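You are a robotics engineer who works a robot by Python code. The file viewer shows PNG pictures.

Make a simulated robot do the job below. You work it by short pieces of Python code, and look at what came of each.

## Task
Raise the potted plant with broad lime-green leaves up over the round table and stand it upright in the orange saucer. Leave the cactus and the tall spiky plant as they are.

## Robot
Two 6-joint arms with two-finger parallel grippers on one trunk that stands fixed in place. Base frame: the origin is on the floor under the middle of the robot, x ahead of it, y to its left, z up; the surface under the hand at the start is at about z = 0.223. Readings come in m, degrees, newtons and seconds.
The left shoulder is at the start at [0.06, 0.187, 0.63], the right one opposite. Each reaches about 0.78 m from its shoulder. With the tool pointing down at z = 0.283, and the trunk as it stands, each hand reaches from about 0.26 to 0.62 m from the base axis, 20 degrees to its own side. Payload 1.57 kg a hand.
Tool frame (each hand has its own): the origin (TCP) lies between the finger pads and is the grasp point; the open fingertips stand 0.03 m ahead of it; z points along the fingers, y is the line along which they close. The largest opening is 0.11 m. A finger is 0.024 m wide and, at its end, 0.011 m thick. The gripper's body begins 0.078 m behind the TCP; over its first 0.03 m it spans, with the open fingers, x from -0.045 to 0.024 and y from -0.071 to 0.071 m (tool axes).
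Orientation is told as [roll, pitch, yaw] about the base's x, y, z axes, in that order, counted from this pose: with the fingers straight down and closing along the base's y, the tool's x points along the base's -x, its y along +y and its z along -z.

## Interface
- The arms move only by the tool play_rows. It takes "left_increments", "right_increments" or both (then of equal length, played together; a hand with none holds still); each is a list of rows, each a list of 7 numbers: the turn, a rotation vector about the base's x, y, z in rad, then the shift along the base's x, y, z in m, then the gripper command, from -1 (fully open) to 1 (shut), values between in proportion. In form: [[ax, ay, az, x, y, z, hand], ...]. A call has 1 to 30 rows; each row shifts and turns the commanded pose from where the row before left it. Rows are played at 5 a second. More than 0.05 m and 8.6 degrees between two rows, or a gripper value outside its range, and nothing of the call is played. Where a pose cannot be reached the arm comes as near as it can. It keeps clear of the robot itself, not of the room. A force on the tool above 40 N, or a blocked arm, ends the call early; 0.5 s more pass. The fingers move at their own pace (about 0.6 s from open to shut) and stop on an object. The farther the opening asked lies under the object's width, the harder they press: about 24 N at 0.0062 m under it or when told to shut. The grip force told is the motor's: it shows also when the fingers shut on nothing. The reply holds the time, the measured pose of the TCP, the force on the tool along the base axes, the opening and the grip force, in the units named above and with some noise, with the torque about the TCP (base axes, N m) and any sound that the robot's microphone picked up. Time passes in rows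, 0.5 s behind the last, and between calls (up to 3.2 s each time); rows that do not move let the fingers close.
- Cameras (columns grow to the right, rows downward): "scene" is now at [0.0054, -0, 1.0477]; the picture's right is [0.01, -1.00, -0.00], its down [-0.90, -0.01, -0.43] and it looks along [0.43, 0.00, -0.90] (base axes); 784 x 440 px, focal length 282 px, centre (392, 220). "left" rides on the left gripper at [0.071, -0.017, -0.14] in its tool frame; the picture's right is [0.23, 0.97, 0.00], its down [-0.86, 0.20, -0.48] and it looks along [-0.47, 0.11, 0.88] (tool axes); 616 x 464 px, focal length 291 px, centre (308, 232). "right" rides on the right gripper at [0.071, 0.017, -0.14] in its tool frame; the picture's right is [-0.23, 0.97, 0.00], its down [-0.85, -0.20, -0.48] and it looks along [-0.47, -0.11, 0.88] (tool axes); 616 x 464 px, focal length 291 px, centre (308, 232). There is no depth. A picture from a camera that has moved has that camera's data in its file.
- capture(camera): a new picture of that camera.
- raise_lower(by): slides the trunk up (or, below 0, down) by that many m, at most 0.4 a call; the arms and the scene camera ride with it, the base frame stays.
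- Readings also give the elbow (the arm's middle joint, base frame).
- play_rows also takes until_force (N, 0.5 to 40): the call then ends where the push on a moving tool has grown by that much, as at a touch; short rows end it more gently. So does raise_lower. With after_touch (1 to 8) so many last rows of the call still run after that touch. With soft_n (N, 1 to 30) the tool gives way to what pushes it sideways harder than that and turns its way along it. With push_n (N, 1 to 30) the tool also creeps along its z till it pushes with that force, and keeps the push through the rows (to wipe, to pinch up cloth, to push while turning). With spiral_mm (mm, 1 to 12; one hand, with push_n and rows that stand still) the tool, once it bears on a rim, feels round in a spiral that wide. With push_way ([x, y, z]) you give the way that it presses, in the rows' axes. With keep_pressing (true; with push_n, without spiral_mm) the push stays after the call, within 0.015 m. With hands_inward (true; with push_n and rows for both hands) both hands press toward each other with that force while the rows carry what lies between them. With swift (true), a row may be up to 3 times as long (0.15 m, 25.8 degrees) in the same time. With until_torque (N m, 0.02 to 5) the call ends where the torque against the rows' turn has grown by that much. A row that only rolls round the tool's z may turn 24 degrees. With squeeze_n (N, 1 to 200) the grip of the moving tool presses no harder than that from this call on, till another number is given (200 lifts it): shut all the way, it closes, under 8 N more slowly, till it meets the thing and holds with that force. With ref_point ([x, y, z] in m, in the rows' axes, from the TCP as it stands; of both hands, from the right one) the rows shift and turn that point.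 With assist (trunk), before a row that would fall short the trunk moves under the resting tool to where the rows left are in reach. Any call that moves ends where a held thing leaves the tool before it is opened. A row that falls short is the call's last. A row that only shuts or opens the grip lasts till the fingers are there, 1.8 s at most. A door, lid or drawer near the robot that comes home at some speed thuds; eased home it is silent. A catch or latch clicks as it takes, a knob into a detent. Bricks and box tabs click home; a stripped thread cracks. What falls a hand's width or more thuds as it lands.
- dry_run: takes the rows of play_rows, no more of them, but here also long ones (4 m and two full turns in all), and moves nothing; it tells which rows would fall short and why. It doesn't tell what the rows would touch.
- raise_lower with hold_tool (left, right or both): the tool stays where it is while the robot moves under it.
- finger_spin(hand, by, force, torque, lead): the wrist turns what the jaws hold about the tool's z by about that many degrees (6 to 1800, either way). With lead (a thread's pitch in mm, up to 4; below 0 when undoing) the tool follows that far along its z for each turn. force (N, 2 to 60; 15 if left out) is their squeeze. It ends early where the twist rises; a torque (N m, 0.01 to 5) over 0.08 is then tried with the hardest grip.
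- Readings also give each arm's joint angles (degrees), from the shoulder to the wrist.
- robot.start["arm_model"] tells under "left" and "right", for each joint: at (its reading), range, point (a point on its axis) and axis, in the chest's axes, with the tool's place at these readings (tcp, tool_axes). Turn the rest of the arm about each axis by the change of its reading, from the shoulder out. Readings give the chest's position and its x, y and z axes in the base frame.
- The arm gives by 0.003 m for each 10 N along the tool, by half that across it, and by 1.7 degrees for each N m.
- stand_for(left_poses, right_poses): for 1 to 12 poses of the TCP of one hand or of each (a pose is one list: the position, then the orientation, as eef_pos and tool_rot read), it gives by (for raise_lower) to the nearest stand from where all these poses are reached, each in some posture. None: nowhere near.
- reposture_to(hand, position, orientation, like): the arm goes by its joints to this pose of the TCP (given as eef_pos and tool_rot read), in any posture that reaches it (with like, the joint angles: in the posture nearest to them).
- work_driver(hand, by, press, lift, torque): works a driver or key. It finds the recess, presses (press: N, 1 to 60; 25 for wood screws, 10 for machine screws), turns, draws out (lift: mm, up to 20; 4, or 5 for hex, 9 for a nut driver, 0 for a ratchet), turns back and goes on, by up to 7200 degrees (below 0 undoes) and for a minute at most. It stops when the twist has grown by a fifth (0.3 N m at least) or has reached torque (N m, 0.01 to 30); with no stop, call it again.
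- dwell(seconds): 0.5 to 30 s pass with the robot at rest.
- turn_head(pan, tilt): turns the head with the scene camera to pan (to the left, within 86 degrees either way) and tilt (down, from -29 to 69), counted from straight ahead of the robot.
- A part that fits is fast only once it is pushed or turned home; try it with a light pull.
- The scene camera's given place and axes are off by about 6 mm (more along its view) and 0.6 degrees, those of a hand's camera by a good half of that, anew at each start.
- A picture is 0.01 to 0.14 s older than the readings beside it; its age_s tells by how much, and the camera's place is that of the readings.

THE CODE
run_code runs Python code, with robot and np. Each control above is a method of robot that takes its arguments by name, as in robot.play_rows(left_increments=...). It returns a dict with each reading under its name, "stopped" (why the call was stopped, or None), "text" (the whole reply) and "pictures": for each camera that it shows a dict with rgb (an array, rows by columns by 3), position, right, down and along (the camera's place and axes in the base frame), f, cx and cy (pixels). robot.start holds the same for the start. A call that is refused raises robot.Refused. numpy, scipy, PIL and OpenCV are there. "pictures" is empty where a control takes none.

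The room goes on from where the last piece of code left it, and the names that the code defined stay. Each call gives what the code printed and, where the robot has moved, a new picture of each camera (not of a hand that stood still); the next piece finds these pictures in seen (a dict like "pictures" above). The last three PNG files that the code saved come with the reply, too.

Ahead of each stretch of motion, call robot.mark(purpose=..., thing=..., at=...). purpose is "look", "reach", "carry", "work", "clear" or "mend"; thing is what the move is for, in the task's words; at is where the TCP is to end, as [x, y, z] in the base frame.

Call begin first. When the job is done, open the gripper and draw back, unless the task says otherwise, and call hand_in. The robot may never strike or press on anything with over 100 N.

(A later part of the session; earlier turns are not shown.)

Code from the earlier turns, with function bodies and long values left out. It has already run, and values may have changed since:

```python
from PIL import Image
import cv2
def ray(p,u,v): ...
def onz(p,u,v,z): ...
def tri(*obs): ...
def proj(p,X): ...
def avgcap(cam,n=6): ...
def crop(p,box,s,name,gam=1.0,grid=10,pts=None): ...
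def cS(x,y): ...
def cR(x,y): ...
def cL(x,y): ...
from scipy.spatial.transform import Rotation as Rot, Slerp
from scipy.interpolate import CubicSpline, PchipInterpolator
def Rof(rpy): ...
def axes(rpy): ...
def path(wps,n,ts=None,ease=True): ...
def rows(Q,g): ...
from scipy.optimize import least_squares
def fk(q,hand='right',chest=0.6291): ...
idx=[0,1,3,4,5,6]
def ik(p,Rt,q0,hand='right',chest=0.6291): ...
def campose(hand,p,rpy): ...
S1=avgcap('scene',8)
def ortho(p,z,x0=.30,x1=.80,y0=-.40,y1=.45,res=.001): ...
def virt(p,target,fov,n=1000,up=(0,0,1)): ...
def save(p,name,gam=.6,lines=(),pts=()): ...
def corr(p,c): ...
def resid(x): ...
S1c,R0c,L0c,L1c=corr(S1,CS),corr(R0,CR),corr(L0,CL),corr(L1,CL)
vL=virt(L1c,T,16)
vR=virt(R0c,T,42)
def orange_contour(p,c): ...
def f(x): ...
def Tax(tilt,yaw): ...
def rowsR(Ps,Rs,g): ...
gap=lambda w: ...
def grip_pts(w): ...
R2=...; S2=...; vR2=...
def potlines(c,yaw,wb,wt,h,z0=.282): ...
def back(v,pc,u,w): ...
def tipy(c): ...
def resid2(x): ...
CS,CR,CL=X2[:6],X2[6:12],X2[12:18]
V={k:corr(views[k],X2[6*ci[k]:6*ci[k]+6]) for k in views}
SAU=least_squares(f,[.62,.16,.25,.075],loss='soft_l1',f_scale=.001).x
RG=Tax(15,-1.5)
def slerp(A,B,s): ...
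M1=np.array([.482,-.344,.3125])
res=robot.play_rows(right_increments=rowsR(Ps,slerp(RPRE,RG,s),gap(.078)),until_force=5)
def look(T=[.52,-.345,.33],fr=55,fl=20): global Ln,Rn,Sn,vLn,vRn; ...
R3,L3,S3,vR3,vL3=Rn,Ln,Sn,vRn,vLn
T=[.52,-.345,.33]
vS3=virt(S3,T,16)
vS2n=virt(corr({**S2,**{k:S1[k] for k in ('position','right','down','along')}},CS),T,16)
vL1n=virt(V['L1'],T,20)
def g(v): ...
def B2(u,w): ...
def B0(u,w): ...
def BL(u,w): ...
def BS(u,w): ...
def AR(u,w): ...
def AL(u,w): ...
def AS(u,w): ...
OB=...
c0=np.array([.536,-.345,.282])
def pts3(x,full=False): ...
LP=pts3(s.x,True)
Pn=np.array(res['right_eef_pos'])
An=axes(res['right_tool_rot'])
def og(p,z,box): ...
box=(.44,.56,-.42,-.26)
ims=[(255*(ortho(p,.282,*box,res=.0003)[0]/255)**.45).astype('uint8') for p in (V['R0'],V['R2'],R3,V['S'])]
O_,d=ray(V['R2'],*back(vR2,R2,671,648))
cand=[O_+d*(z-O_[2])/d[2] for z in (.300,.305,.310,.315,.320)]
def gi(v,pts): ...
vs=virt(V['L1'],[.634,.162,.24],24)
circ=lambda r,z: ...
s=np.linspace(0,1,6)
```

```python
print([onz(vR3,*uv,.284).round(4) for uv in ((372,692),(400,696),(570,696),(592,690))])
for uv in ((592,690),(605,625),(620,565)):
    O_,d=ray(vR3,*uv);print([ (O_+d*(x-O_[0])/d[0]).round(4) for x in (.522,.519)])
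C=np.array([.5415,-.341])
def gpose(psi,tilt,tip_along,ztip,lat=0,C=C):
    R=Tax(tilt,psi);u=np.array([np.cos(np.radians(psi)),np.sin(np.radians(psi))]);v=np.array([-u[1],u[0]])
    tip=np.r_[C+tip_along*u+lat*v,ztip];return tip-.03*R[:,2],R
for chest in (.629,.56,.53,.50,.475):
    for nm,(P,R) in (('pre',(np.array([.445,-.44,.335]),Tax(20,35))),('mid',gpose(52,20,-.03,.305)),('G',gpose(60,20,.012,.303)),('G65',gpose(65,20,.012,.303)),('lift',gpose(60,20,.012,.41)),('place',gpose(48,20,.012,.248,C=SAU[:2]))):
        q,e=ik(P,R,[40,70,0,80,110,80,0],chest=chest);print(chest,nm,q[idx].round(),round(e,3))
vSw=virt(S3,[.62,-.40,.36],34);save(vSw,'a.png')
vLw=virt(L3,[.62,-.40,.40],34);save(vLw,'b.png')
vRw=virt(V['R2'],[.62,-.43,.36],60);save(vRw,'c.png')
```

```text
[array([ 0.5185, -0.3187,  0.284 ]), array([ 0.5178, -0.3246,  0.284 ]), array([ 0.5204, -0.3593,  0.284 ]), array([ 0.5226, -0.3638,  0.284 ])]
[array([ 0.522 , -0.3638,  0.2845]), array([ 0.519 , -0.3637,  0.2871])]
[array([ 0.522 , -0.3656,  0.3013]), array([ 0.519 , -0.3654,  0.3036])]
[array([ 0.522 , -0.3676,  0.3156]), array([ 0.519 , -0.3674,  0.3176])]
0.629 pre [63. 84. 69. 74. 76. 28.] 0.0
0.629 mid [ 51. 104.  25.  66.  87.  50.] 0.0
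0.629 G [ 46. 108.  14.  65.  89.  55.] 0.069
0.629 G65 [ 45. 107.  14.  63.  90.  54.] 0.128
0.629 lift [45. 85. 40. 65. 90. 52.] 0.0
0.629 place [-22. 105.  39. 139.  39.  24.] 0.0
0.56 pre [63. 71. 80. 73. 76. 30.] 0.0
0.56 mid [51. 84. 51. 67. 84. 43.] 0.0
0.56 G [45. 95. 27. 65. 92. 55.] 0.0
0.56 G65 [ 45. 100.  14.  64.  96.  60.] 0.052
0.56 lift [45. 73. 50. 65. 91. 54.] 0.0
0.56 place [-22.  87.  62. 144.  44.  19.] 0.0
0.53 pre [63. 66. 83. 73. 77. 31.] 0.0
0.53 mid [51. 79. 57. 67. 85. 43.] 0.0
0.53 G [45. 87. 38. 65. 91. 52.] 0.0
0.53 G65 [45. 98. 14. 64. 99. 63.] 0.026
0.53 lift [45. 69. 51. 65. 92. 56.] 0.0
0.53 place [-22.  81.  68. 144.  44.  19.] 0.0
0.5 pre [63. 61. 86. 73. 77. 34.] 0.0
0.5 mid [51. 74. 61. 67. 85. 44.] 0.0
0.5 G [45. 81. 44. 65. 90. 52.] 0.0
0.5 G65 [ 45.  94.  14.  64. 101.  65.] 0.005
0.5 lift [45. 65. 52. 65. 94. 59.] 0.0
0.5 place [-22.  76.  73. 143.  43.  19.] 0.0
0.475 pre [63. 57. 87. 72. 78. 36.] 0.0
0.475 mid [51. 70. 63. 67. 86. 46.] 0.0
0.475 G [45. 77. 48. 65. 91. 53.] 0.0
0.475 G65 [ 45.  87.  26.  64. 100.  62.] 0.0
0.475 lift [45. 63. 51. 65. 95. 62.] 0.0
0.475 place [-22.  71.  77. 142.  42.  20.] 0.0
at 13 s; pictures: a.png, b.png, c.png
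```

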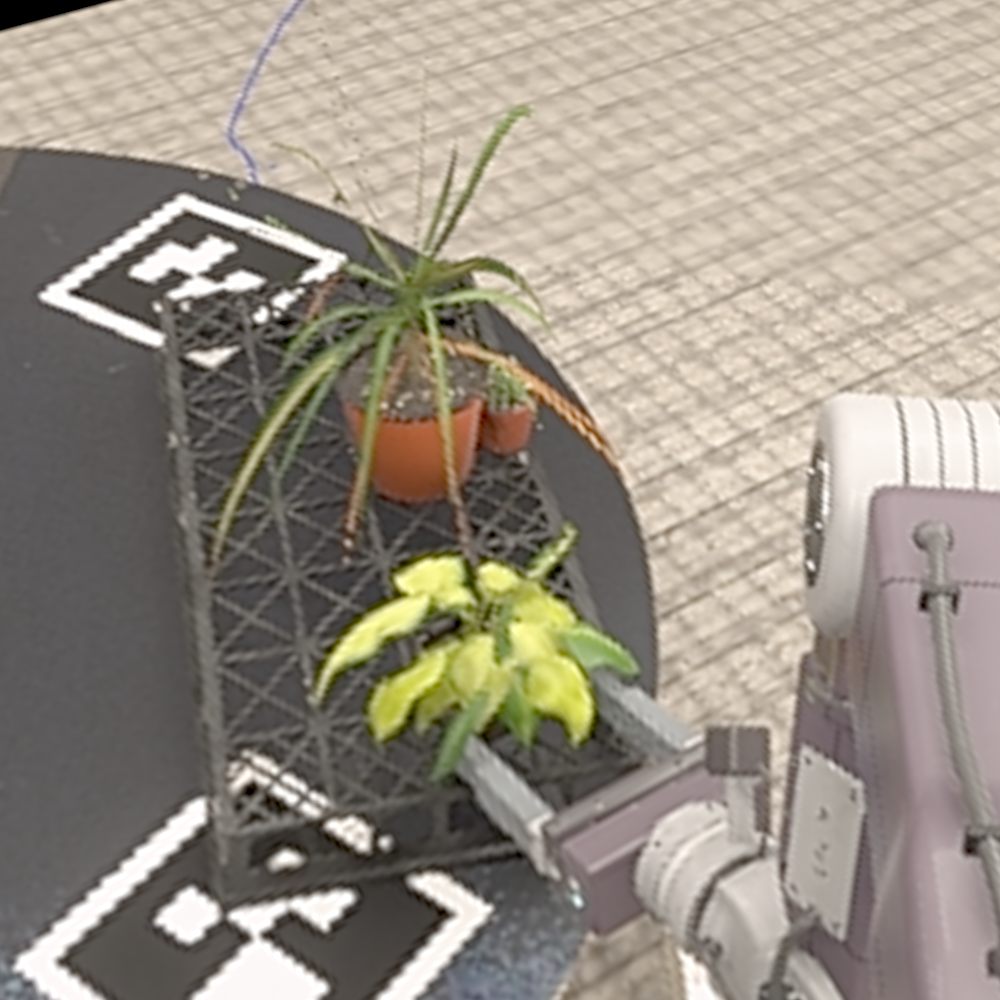

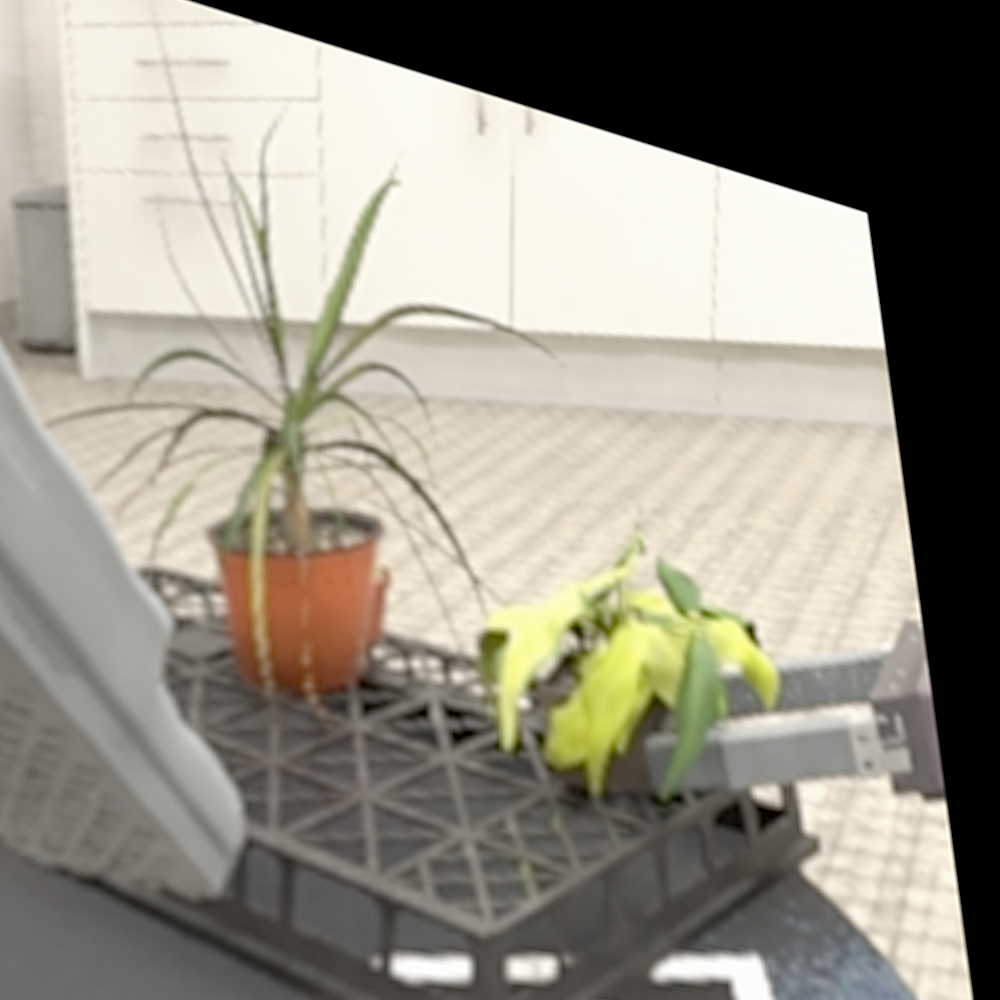

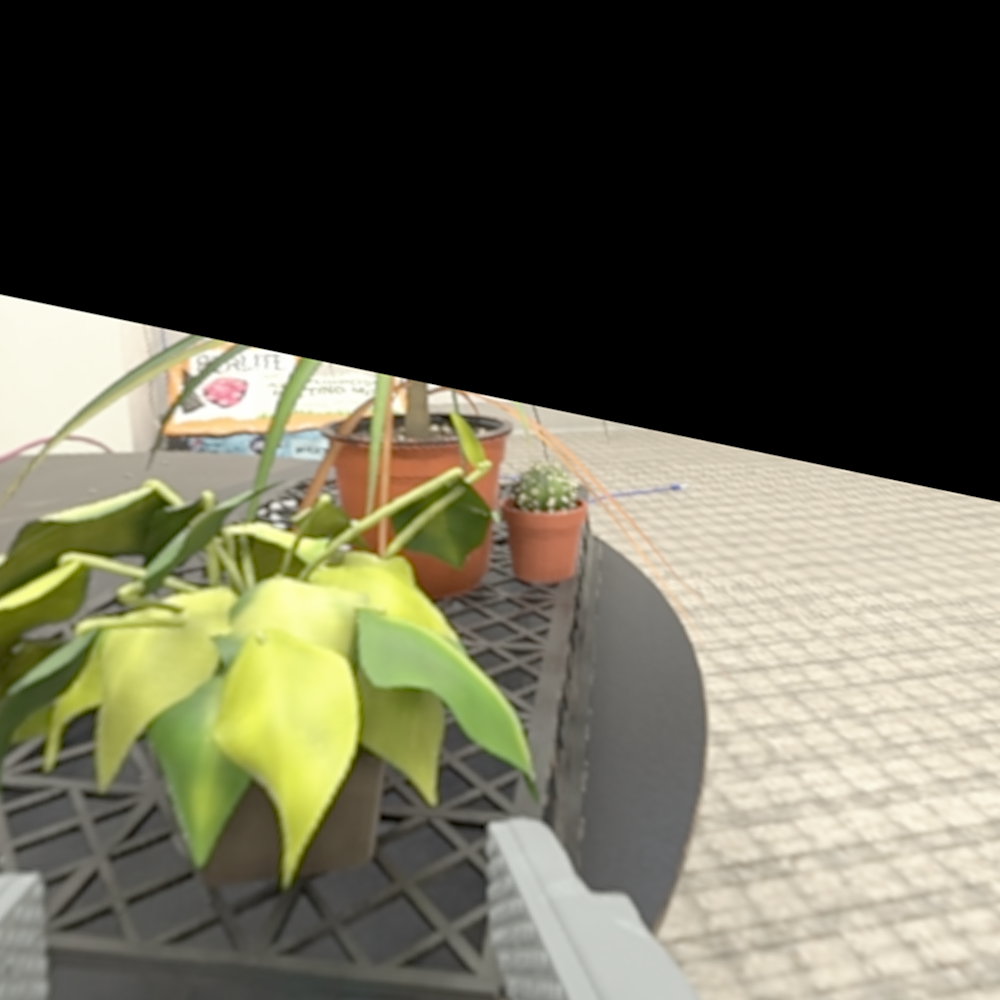

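```python
print('orange tip',tri((vRw,700,600),(vSw,622,475)),tri((vRw,600,490),(vSw,570,410)))
for uvL in ((555,355),(490,322),(420,310),(480,585),(430,500),(462,640)):
    best=[]
    for nm,poly in (('A',[(430,310),(443,390),(455,490),(468,550)]),('B',[(395,320),(372,400),(358,500),(346,560)]),('C',[(430,305),(490,295),(548,330)]),('D',[(430,280),(490,263),(540,305)])):
        poly=np.array(poly,float);cands=np.vstack([np.linspace(a,b,15) for a,b in zip(poly[:-1],poly[1:])])
        r_=min((tri((vLw,*uvL),(vSw,*c)) for c in cands),key=lambda t:t[1][0]);best.append((nm,r_[0].round(3),r_[1][0]))
    print(uvL,[b for b in best if b[2]<.004])
leaf=np.array([LP[k][0] for k in ('lime','green m','green r','green l','low l','yl','low r')]+[[.466,-.365,.345],[.467,-.331,.346],[.48,-.40,.345]])
PRE2=np.array([.45,-.445,.326]);RPRE2=Tax(20,35)
wp=np.array([[*M1,15,-1.5],[.44,-.344,.314,15,-1.5],[.413,-.352,.32,16,0],[.416,-.40,.325,18,14],[*PRE2,20,35]])
n=18;S_=np.linspace(0,1,n+1);S_=.6*S_+.4*(3*S_**2-2*S_**3)
Q=PchipInterpolator([0,.25,.45,.72,1],wp)(S_);Ps=Q[:,:3];Rs=[Tax(*x) for x in Q[:,3:]]
Ws=np.where(S_<.55,.078,.088)
for P,R,w in zip(Ps,Rs,Ws):
    D=np.linalg.norm((P+grip_pts(w)@R.T)[:,None]-leaf,axis=2).min(0);print(P.round(3),D.min().round(3),D.argmin())
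RW=rowsR(Ps,Rs,gap(Ws[1:]));print(robot.dry_run(right_increments=RW)['text'])
```

```text
orange tip (array([ 0.6532, -0.5286,  0.2954]), [0.0068, 0.0068]) (array([ 0.6784, -0.4933,  0.3475]), [0.0004, 0.0004])
(555, 355) [('A', array([ 0.57 , -0.334,  0.49 ]), 0.0002), ('B', array([ 0.553, -0.275,  0.5  ]), 0.0004)]
(490, 322) [('A', array([ 0.609, -0.353,  0.501]), 0.0005), ('B', array([ 0.592, -0.305,  0.508]), 0.0), ('C', array([ 0.631, -0.414,  0.492]), 0.0002), ('D', array([ 0.636, -0.431,  0.489]), 0.0003)]
(420, 310) [('A', array([ 0.65 , -0.371,  0.5  ]), 0.0036), ('B', array([ 0.642, -0.345,  0.506]), 0.0009), ('C', array([ 0.651, -0.372,  0.501]), 0.0025), ('D', array([ 0.67 , -0.414,  0.496]), 0.0)]
(480, 585) [('A', array([ 0.621, -0.372,  0.361]), 0.0004), ('B', array([ 0.592, -0.281,  0.394]), 0.0034)]
(430, 500) [('A', array([ 0.654, -0.385,  0.401]), 0.0007), ('B', array([ 0.623, -0.308,  0.422]), 0.0005)]
(462, 640) [('A', array([ 0.635, -0.384,  0.325]), 0.0006)]
[ 0.482 -0.344  0.312] 0.007 6
[ 0.475 -0.344  0.313] 0.007 6
[ 0.467 -0.344  0.313] 0.006 6
[ 0.459 -0.344  0.313] 0.01 2
[ 0.45  -0.344  0.313] 0.011 2
[ 0.441 -0.344  0.314] 0.015 2
[ 0.431 -0.345  0.315] 0.022 2
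[ 0.42  -0.347  0.317] 0.031 2
[ 0.413 -0.351  0.32 ] 0.036 2
[ 0.413 -0.357  0.321] 0.034 8
[ 0.414 -0.369  0.323] 0.033 0
[ 0.414 -0.383  0.324] 0.028 0
[ 0.416 -0.396  0.325] 0.028 0
[ 0.417 -0.406  0.325] 0.03 0
[ 0.422 -0.416  0.326] 0.032 0
[ 0.429 -0.425  0.326] 0.032 7
[ 0.436 -0.433  0.326] 0.031 7
[ 0.444 -0.439  0.326] 0.032 7
[ 0.45  -0.445  0.326] 0.032 7
every row is in reach
at 13 s; pictures: scene
```

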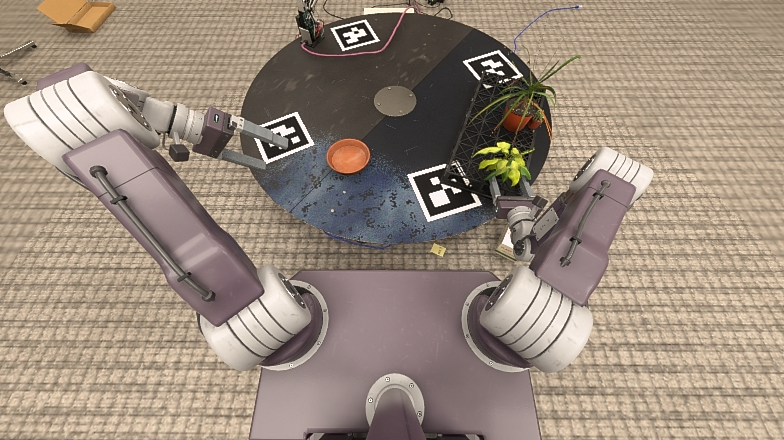

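```python
robot.mark(purpose='mend',thing='potted plant with broad lime-green leaves',at=[float(x) for x in PRE2])
res=robot.play_rows(right_increments=RW)
def show(res): print(res['stopped'],*[f'{k}: {res[k]}' for k in ('time','right_eef_pos','right_tool_rot','right_wrist_force','right_ft_torque','right_finger_gap','right_grasp_force','right_joint angles','chest position')],sep='\n')
show(res)
look([.53,-.35,.33],48,20);R4,L4,S4,vR4,vL4=Rn,Ln,Sn,vRn,vLn
save(vR4,'a.png',.5,pts=[v[0] for v in LP.values()]);save(vL4,'b.png',.5,pts=[v[0] for v in LP.values()])
vS4=virt(S4,[.53,-.35,.33],16);save(vS4,'c.png',.5)
```

```text
None
time: 17.8
right_eef_pos: [0.4487, -0.4447, 0.3258]
right_tool_rot: [0.3, 69.7, -144.7]
right_wrist_force: [0.2, -0.3, 0.3]
right_ft_torque: [0.0, 0.0, -0.02]
right_finger_gap: 0.088
right_grasp_force: 0.0
right_joint angles: [62.5, 86.2, 0.0, 65.0, 73.7, 75.9, 29.3]
chest position: [0.0008, -0.0002, 0.6304]
at 18 s; pictures: scene, right, a.png, b.png, c.png
```

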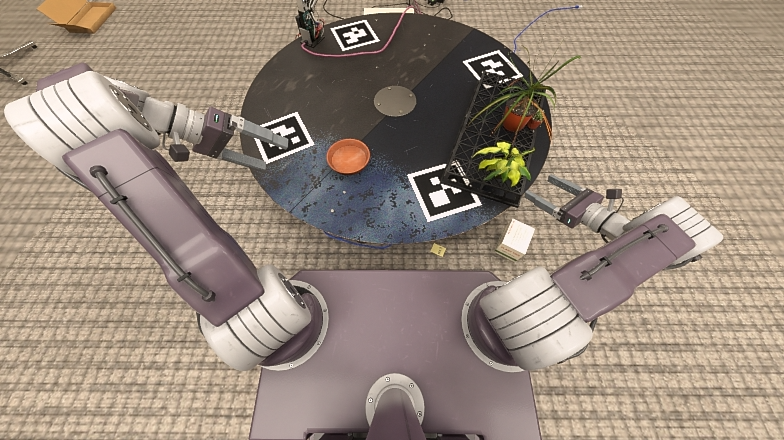

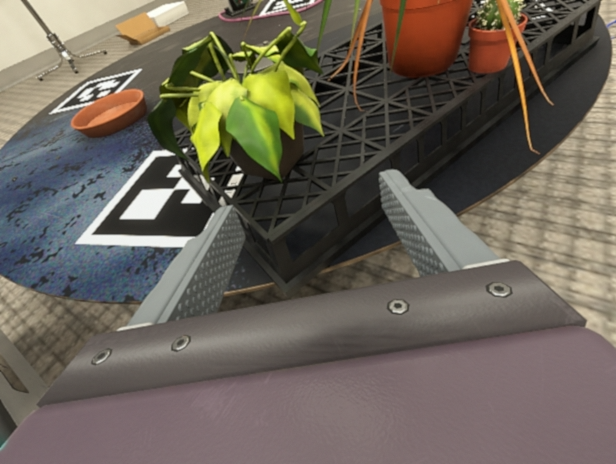

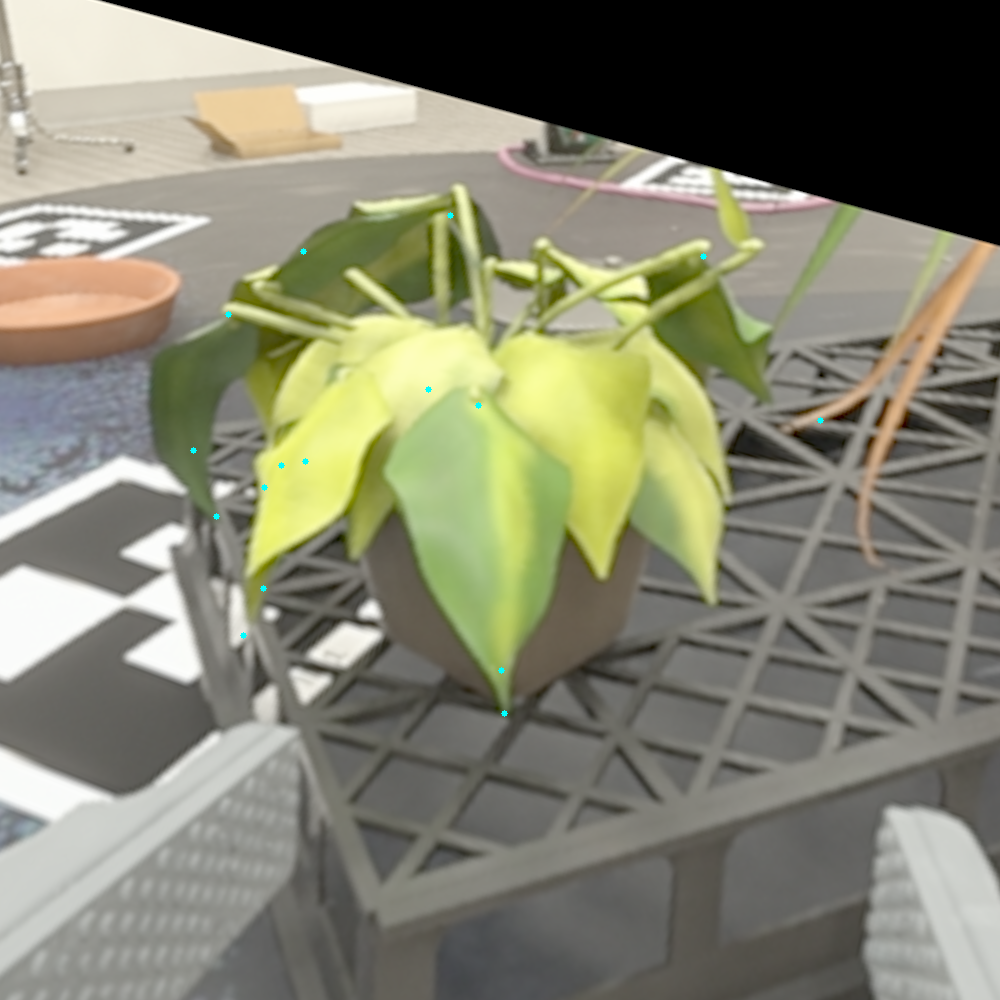

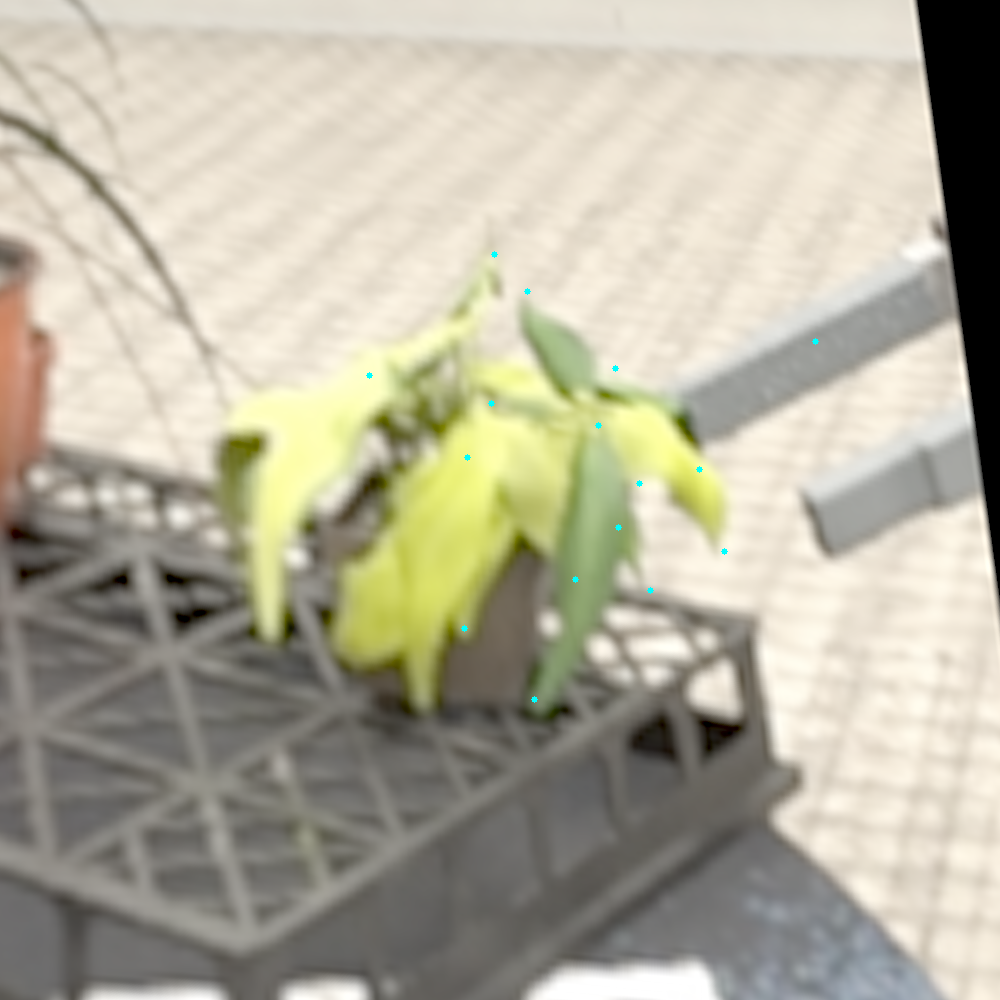

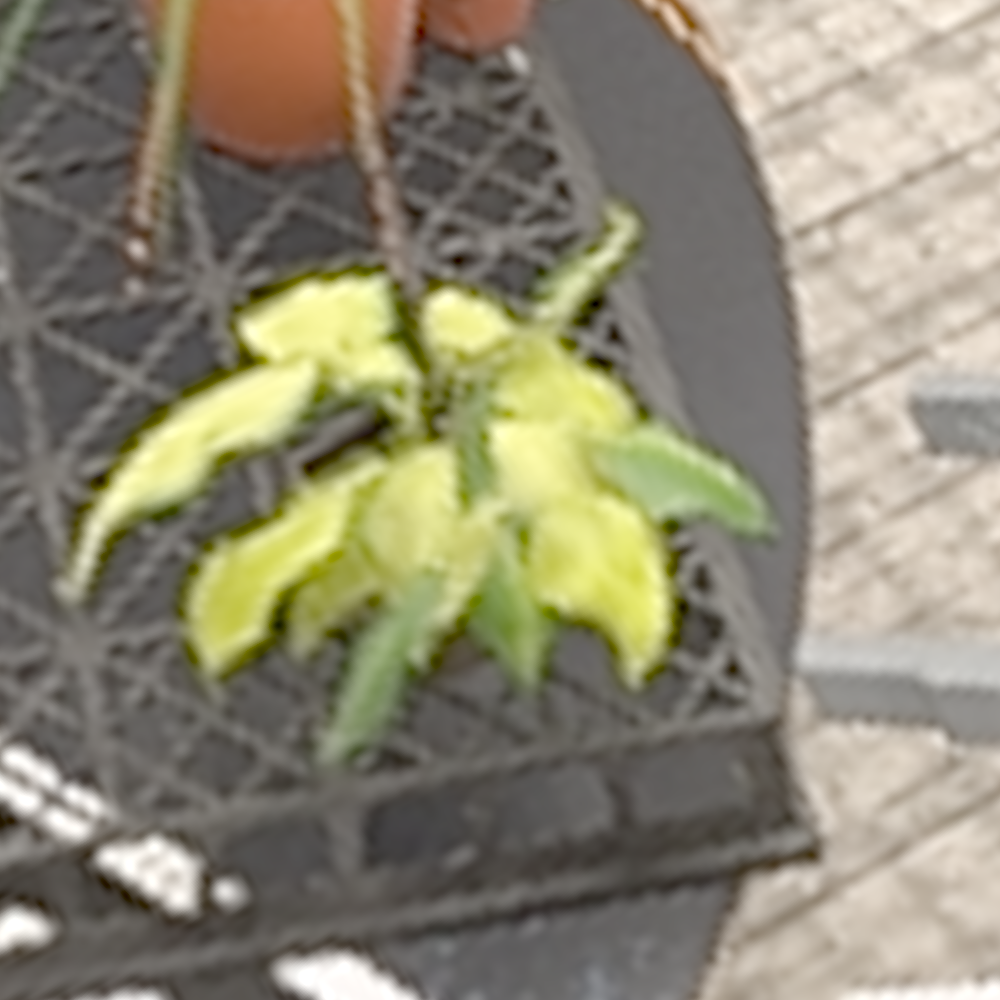

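```python
c3={'lime':(485,757),'green m':(360,695),'green r':(877,678),'low r':(701,647),'r back':(750,510),'greenbit':(770,420),'dark':(752,295),'yl':(237,572),'gl':(80,648),'gr base':(615,343),'stalk':(790,125),'gr left':(632,468),'lime r':(610,490),'lime base':(461,368)}
c4={'a':(252,622),'a2':(248,575),'b':(355,558),'c':(505,712),'d':(600,578),'e':(712,603),'f':(728,503),'g':(768,400),'h':(213,520),'i':(470,392),'j':(703,247),'k':(386,470),'l':(570,475),'m':(350,505),'n':(355,378),'o':(345,373)}
for k4,u4 in c4.items():
    rr=sorted([(tri((vR4,*u4),(vR3,*u3)),k3) for k3,u3 in c3.items()],key=lambda t:t[0][1][0])[:3]
    print(k4,u4,[(k3,t[0].round(3),t[1][0]) for t,k3 in rr if t[1][0]<.003])
print([onz(vR4,*uv,.284).round(4) for uv in ((385,632),(400,645),(480,692),(520,697),(615,640),(625,628))])
def epi(src,uv,a=.12,b=.30): 
    O_,d=ray(src,*uv);return np.array([O_+d*t for t in (a,b)])
save(vR4,'a.png',.5,[epi(vR3,c3[k]) for k in ('lime','green m','low r','r back')]+potlines((.5415,-.341),3,.046,.06,.055,.284))
save(vR3,'b.png',.5,[epi(vR4,c4[k],.17,.33) for k in 'bdef']+potlines((.5415,-.341),3,.046,.06,.055,.284))
save(vS4,'c.png',.5,[epi(vR4,c4[k],.2,.30) for k in 'bdef']+potlines((.5415,-.341),3,.046,.06,.055,.284))
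for k in 'bdef': print(k,[(lambda O_,d:(O_+d*t).round(3))(*ray(vR4,*c4[k])) for t in (.22,.24,.26,.28)])
```

```text
a (252, 622) [('green r', array([ 0.445, -0.388,  0.354]), 0.0012), ('lime', array([ 0.466, -0.347,  0.323]), 0.0014)]
a2 (248, 575) [('low r', array([ 0.454, -0.372,  0.351]), 0.0005), ('green m', array([ 0.477, -0.327,  0.321]), 0.0006), ('green r', array([ 0.444, -0.387,  0.358]), 0.0018)]
b (355, 558) [('gl', array([ 0.581, -0.218,  0.24 ]), 0.0009)]
c (505, 712) [('green r', array([ 0.482, -0.403,  0.325]), 0.0002)]
d (600, 578) [('r back', array([ 0.52, -0.39,  0.33]), 0.0003), ('yl', array([ 0.729, -0.207,  0.167]), 0.0022)]
e (712, 603) [('r back', array([ 0.549, -0.396,  0.314]), 0.0011)]
f (728, 503) [('greenbit', array([ 0.55 , -0.397,  0.337]), 0.0026)]
g (768, 400) [('dark', array([ 0.566, -0.394,  0.356]), 0.0012)]
h (213, 520) [('gl', array([ 0.501, -0.27 ,  0.306]), 0.0008), ('low r', array([ 0.448, -0.37 ,  0.359]), 0.0025)]
i (470, 392) [('gr base', array([ 0.51 , -0.363,  0.365]), 0.0002), ('lime base', array([ 0.533, -0.337,  0.351]), 0.0007), ('dark', array([ 0.495, -0.381,  0.376]), 0.0018)]
j (703, 247) [('stalk', array([ 0.542, -0.392,  0.392]), 0.0007)]
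k (386, 470) [('gr left', array([ 0.487, -0.366,  0.356]), 0.0005), ('greenbit', array([ 0.476, -0.381,  0.366]), 0.0015), ('lime r', array([ 0.488, -0.363,  0.353]), 0.0019)]
l (570, 475) [('greenbit', array([ 0.511, -0.388,  0.354]), 0.0016)]
m (350, 505) [('r back', array([ 0.47 , -0.378,  0.36 ]), 0.0002), ('yl', array([ 0.531, -0.289,  0.305]), 0.001), ('lime r', array([ 0.481, -0.363,  0.352]), 0.0021)]
n (355, 378) [('lime base', array([ 0.499, -0.341,  0.364]), 0.0001), ('gr base', array([ 0.484, -0.362,  0.374]), 0.0002), ('dark', array([ 0.474, -0.377,  0.382]), 0.0018)]
o (345, 373) [('gr base', array([ 0.482, -0.362,  0.375]), 0.0001), ('lime base', array([ 0.496, -0.341,  0.366]), 0.0005), ('dark', array([ 0.472, -0.376,  0.383]), 0.0015)]
[array([ 0.5197, -0.3177,  0.284 ]), array([ 0.5188, -0.3251,  0.284 ]), array([ 0.5202, -0.3536,  0.284 ]), array([ 0.5257, -0.3614,  0.284 ]), array([ 0.5601, -0.3605,  0.284 ]), array([ 0.5662, -0.3586,  0.284 ])]
b [array([ 0.484, -0.358,  0.336]), array([ 0.494, -0.343,  0.326]), array([ 0.504, -0.329,  0.316]), array([ 0.514, -0.314,  0.306])]
d [array([ 0.518, -0.391,  0.332]), array([ 0.531, -0.38 ,  0.322]), array([ 0.545, -0.368,  0.312]), array([ 0.558, -0.357,  0.302])]
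e [array([ 0.531, -0.409,  0.329]), array([ 0.545, -0.399,  0.319]), array([ 0.559, -0.39 ,  0.309]), array([ 0.573, -0.38 ,  0.298])]
f [array([ 0.539, -0.405,  0.346]), array([ 0.554, -0.395,  0.337]), array([ 0.569, -0.385,  0.329]), array([ 0.583, -0.374,  0.32 ])]
at 18 s; pictures: a.png, b.png, c.png
```

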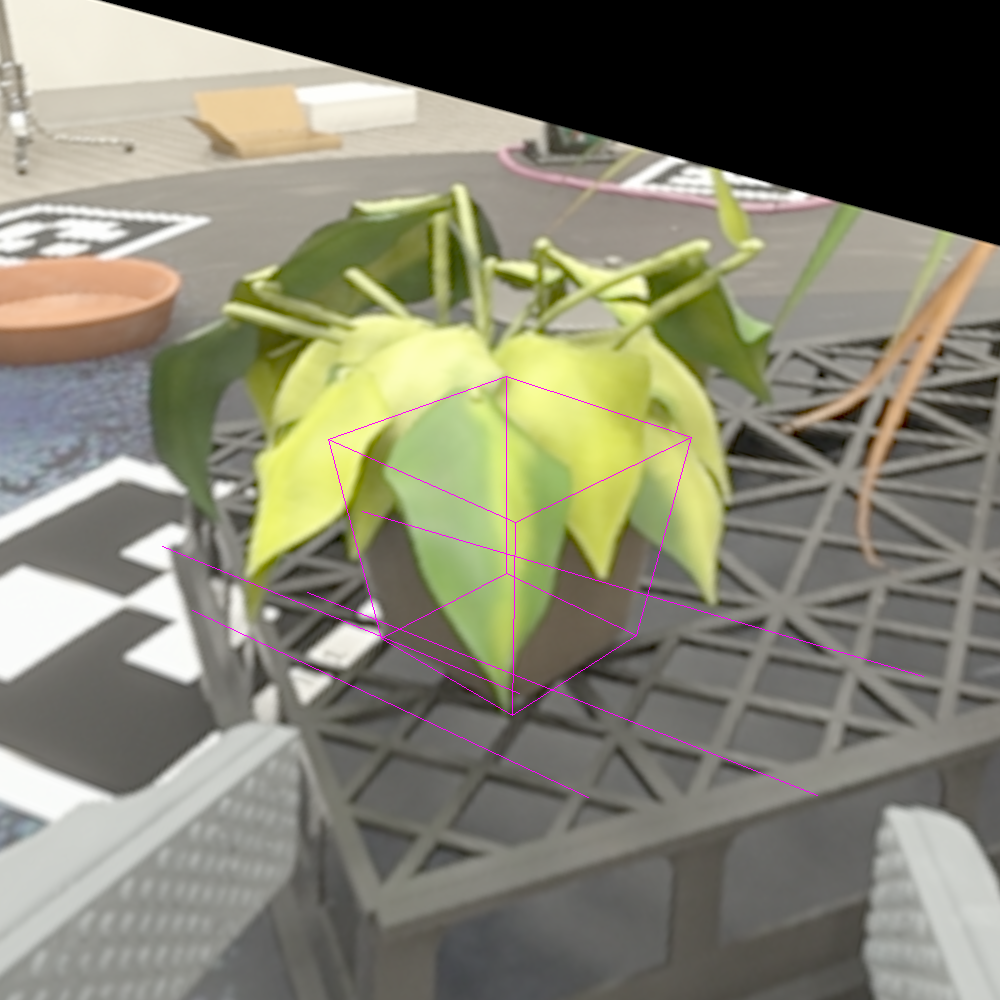

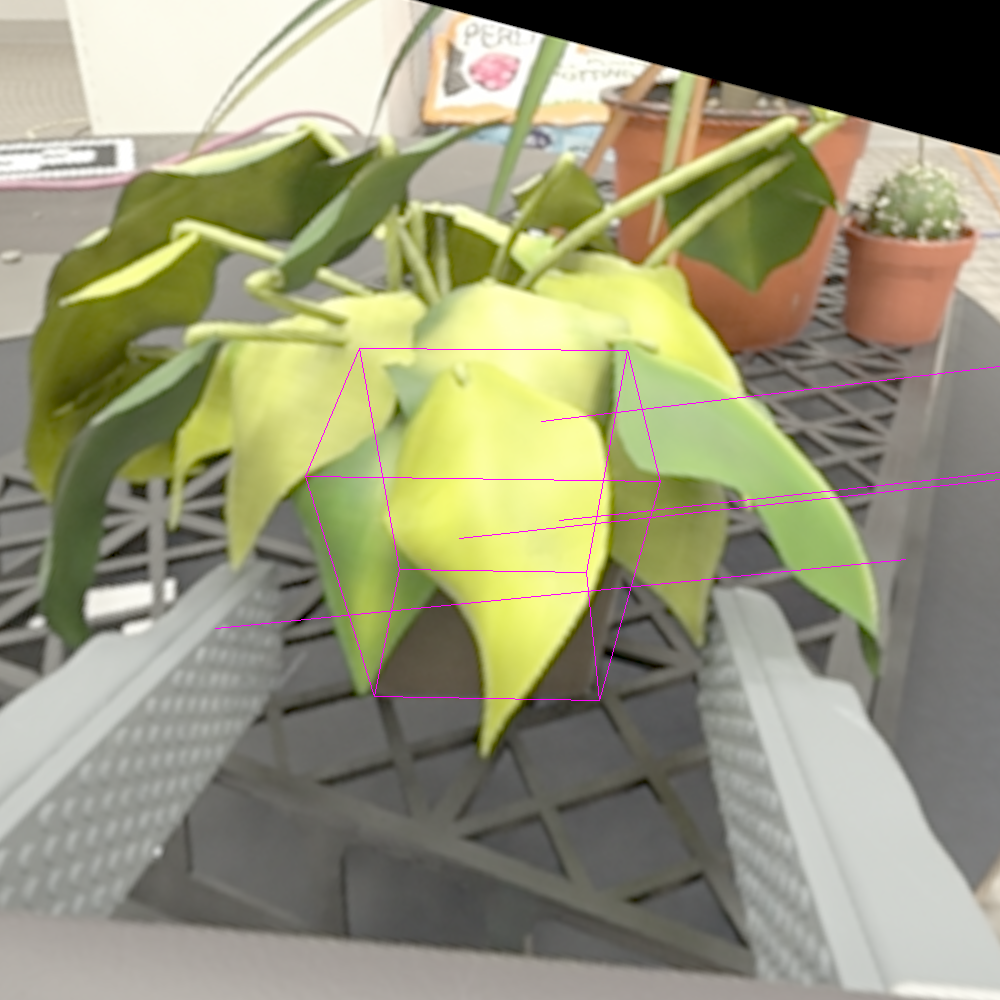

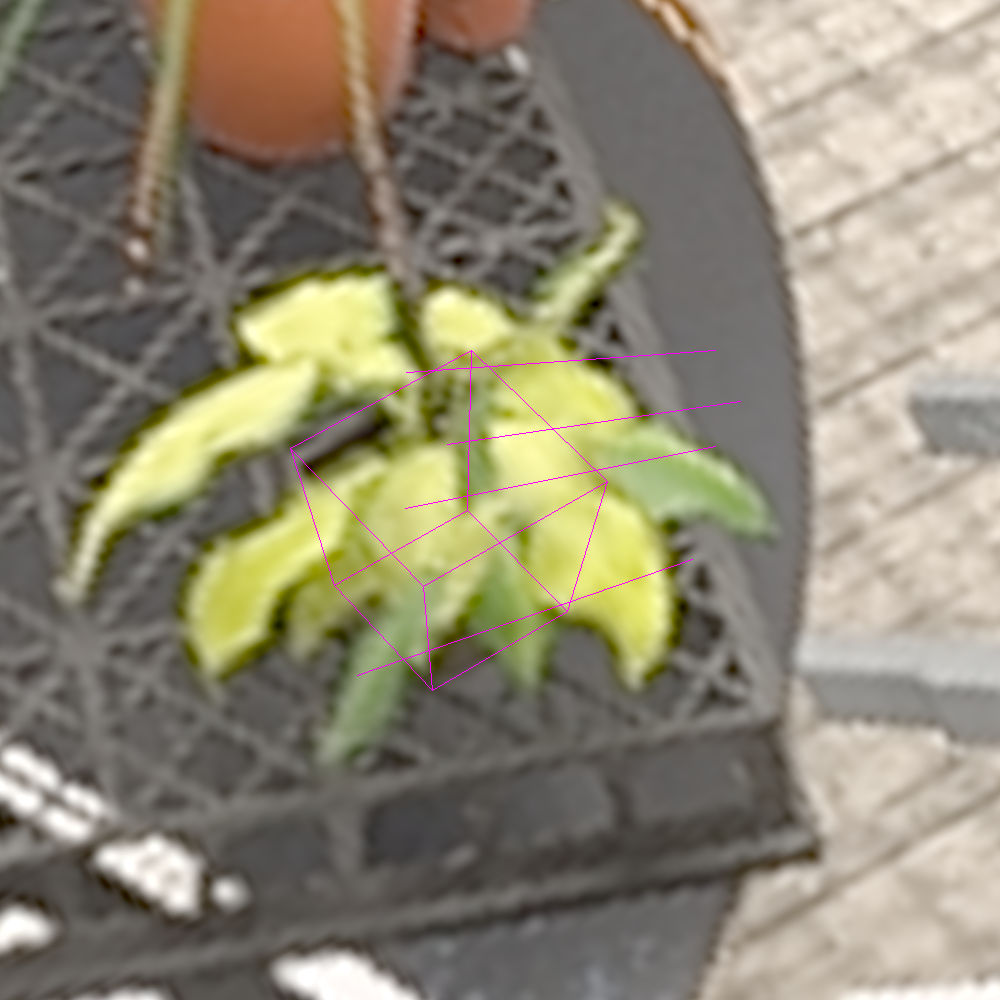

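```python
robot.mark(purpose='reach',thing='potted plant with broad lime-green leaves',at=[.535,-.354,.309])
res=robot.raise_lower(by=-.15,hold_tool='right');print(res['text'])
def curve(pa,A,pb,B,n=6):
    dens=lambda P,k:np.vstack([np.linspace(a,b,k,endpoint=False) for a,b in zip(np.array(P,float)[:-1],np.array(P,float)[1:])]+[P[-1]])
    Bd=dens(B,25);o=[]
    for a in dens(A,2):
        t=min((tri((pa,*a),(pb,*b)) for b in Bd),key=lambda t:t[1][0])
        if t[1][0]<.002:o.append(t[0])
    return np.array(o)
gr=curve(vR3,[(632,468),(700,478),(745,492),(790,570),(850,615),(877,678)],vR4,[(386,470),(410,540),(445,620),(490,680),(505,712)]);print(gr)
grm=curve(vR3,[(660,360),(750,405),(820,485),(865,565),(878,640)],vR4,[(475,400),(497,470),(500,600),(505,712)]);print(grm)
li=curve(vR3,[(485,757),(520,700),(575,625),(605,560),(610,490)],vR4,[(252,622),(262,580),(300,542),(350,505),(370,450)]);print(li)
look([.53,-.35,.33],48,20);R5,L5,S5,vR5,vL5=Rn,Ln,Sn,vRn,vLn
vS5=virt(S5,[.53,-.35,.33],19)
save(vL5,'a.png',.5,[epi(vR4,c4[k],.2,.30) for k in 'be']+potlines((.5415,-.341),3,.046,.06,.055,.284))
save(vS5,'b.png',.5,[epi(vR4,c4[k],.2,.30) for k in 'be'])
```

```text
time: 20.6
left_eef_pos: [0.4385, 0.3102, 0.3616]
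left_tool_rot: [-45.1, -5.7, 4.8]
left_wrist_force: [0.5, -0.9, 0.1]
left_ft_torque: [0.01, -0.01, 0.01]
left_finger_gap: 0.1102
left_grasp_force: 0.1
left_joint angles: [40.0, 46.4, 0.0, 79.2, 38.5, 82.8, -52.6]
left_elbow: [0.2366, 0.3348, 0.6541]
right_eef_pos: [0.4492, -0.4449, 0.3273]
right_tool_rot: [0.2, 69.8, -144.8]
right_wrist_force: [0.2, 0.4, -1.0]
right_ft_torque: [0.01, -0.05, 0.03]
right_finger_gap: 0.088
right_grasp_force: 0.1
right_joint angles: [62.5, 59.6, 0.0, 84.6, 72.1, 78.0, 36.3]
right_elbow: [0.1838, -0.4212, 0.596]
trunk travel left (down, up): [-0.008, 0.982]
chest position: [-0.0, -0.0003, 0.4803]
chest axes: [[1.0, 0.0, -0.0011], [0.0, 1.0, 0.0003], [0.0011, -0.0003, 1.0]]
head pan, tilt: [0.3, 64.4]
[[ 0.4872 -0.3657  0.355 ]
 [ 0.4845 -0.3701  0.3558]
 [ 0.4818 -0.3742  0.3569]
 [ 0.4802 -0.3769  0.3568]
 [ 0.4788 -0.3796  0.3567]
 [ 0.4784 -0.3831  0.3511]
 [ 0.4787 -0.387   0.3451]
 [ 0.4776 -0.3911  0.3423]
 [ 0.4776 -0.3957  0.3387]
 [ 0.4808 -0.3997  0.331 ]
 [ 0.4815 -0.4028  0.3252]]
[[ 0.506  -0.3701  0.3634]
 [ 0.5019 -0.3764  0.3618]
 [ 0.4982 -0.3826  0.3601]
 [ 0.4944 -0.3876  0.3555]
 [ 0.4902 -0.3922  0.3516]
 [ 0.4874 -0.3955  0.3469]
 [ 0.4846 -0.3987  0.3425]
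 [ 0.4834 -0.4004  0.3368]
 [ 0.4822 -0.4021  0.3311]]
[[ 0.4657 -0.347   0.3227]
 [ 0.4655 -0.3495  0.3262]
 [ 0.4656 -0.3518  0.3313]
 [ 0.4658 -0.3552  0.3377]
 [ 0.4681 -0.3585  0.3421]
 [ 0.4708 -0.3603  0.3453]
 [ 0.4746 -0.3621  0.348 ]
 [ 0.4802 -0.3625  0.3499]
 [ 0.4827 -0.3626  0.354 ]]
at 21 s; pictures: scene, left, a.png, b.png
```

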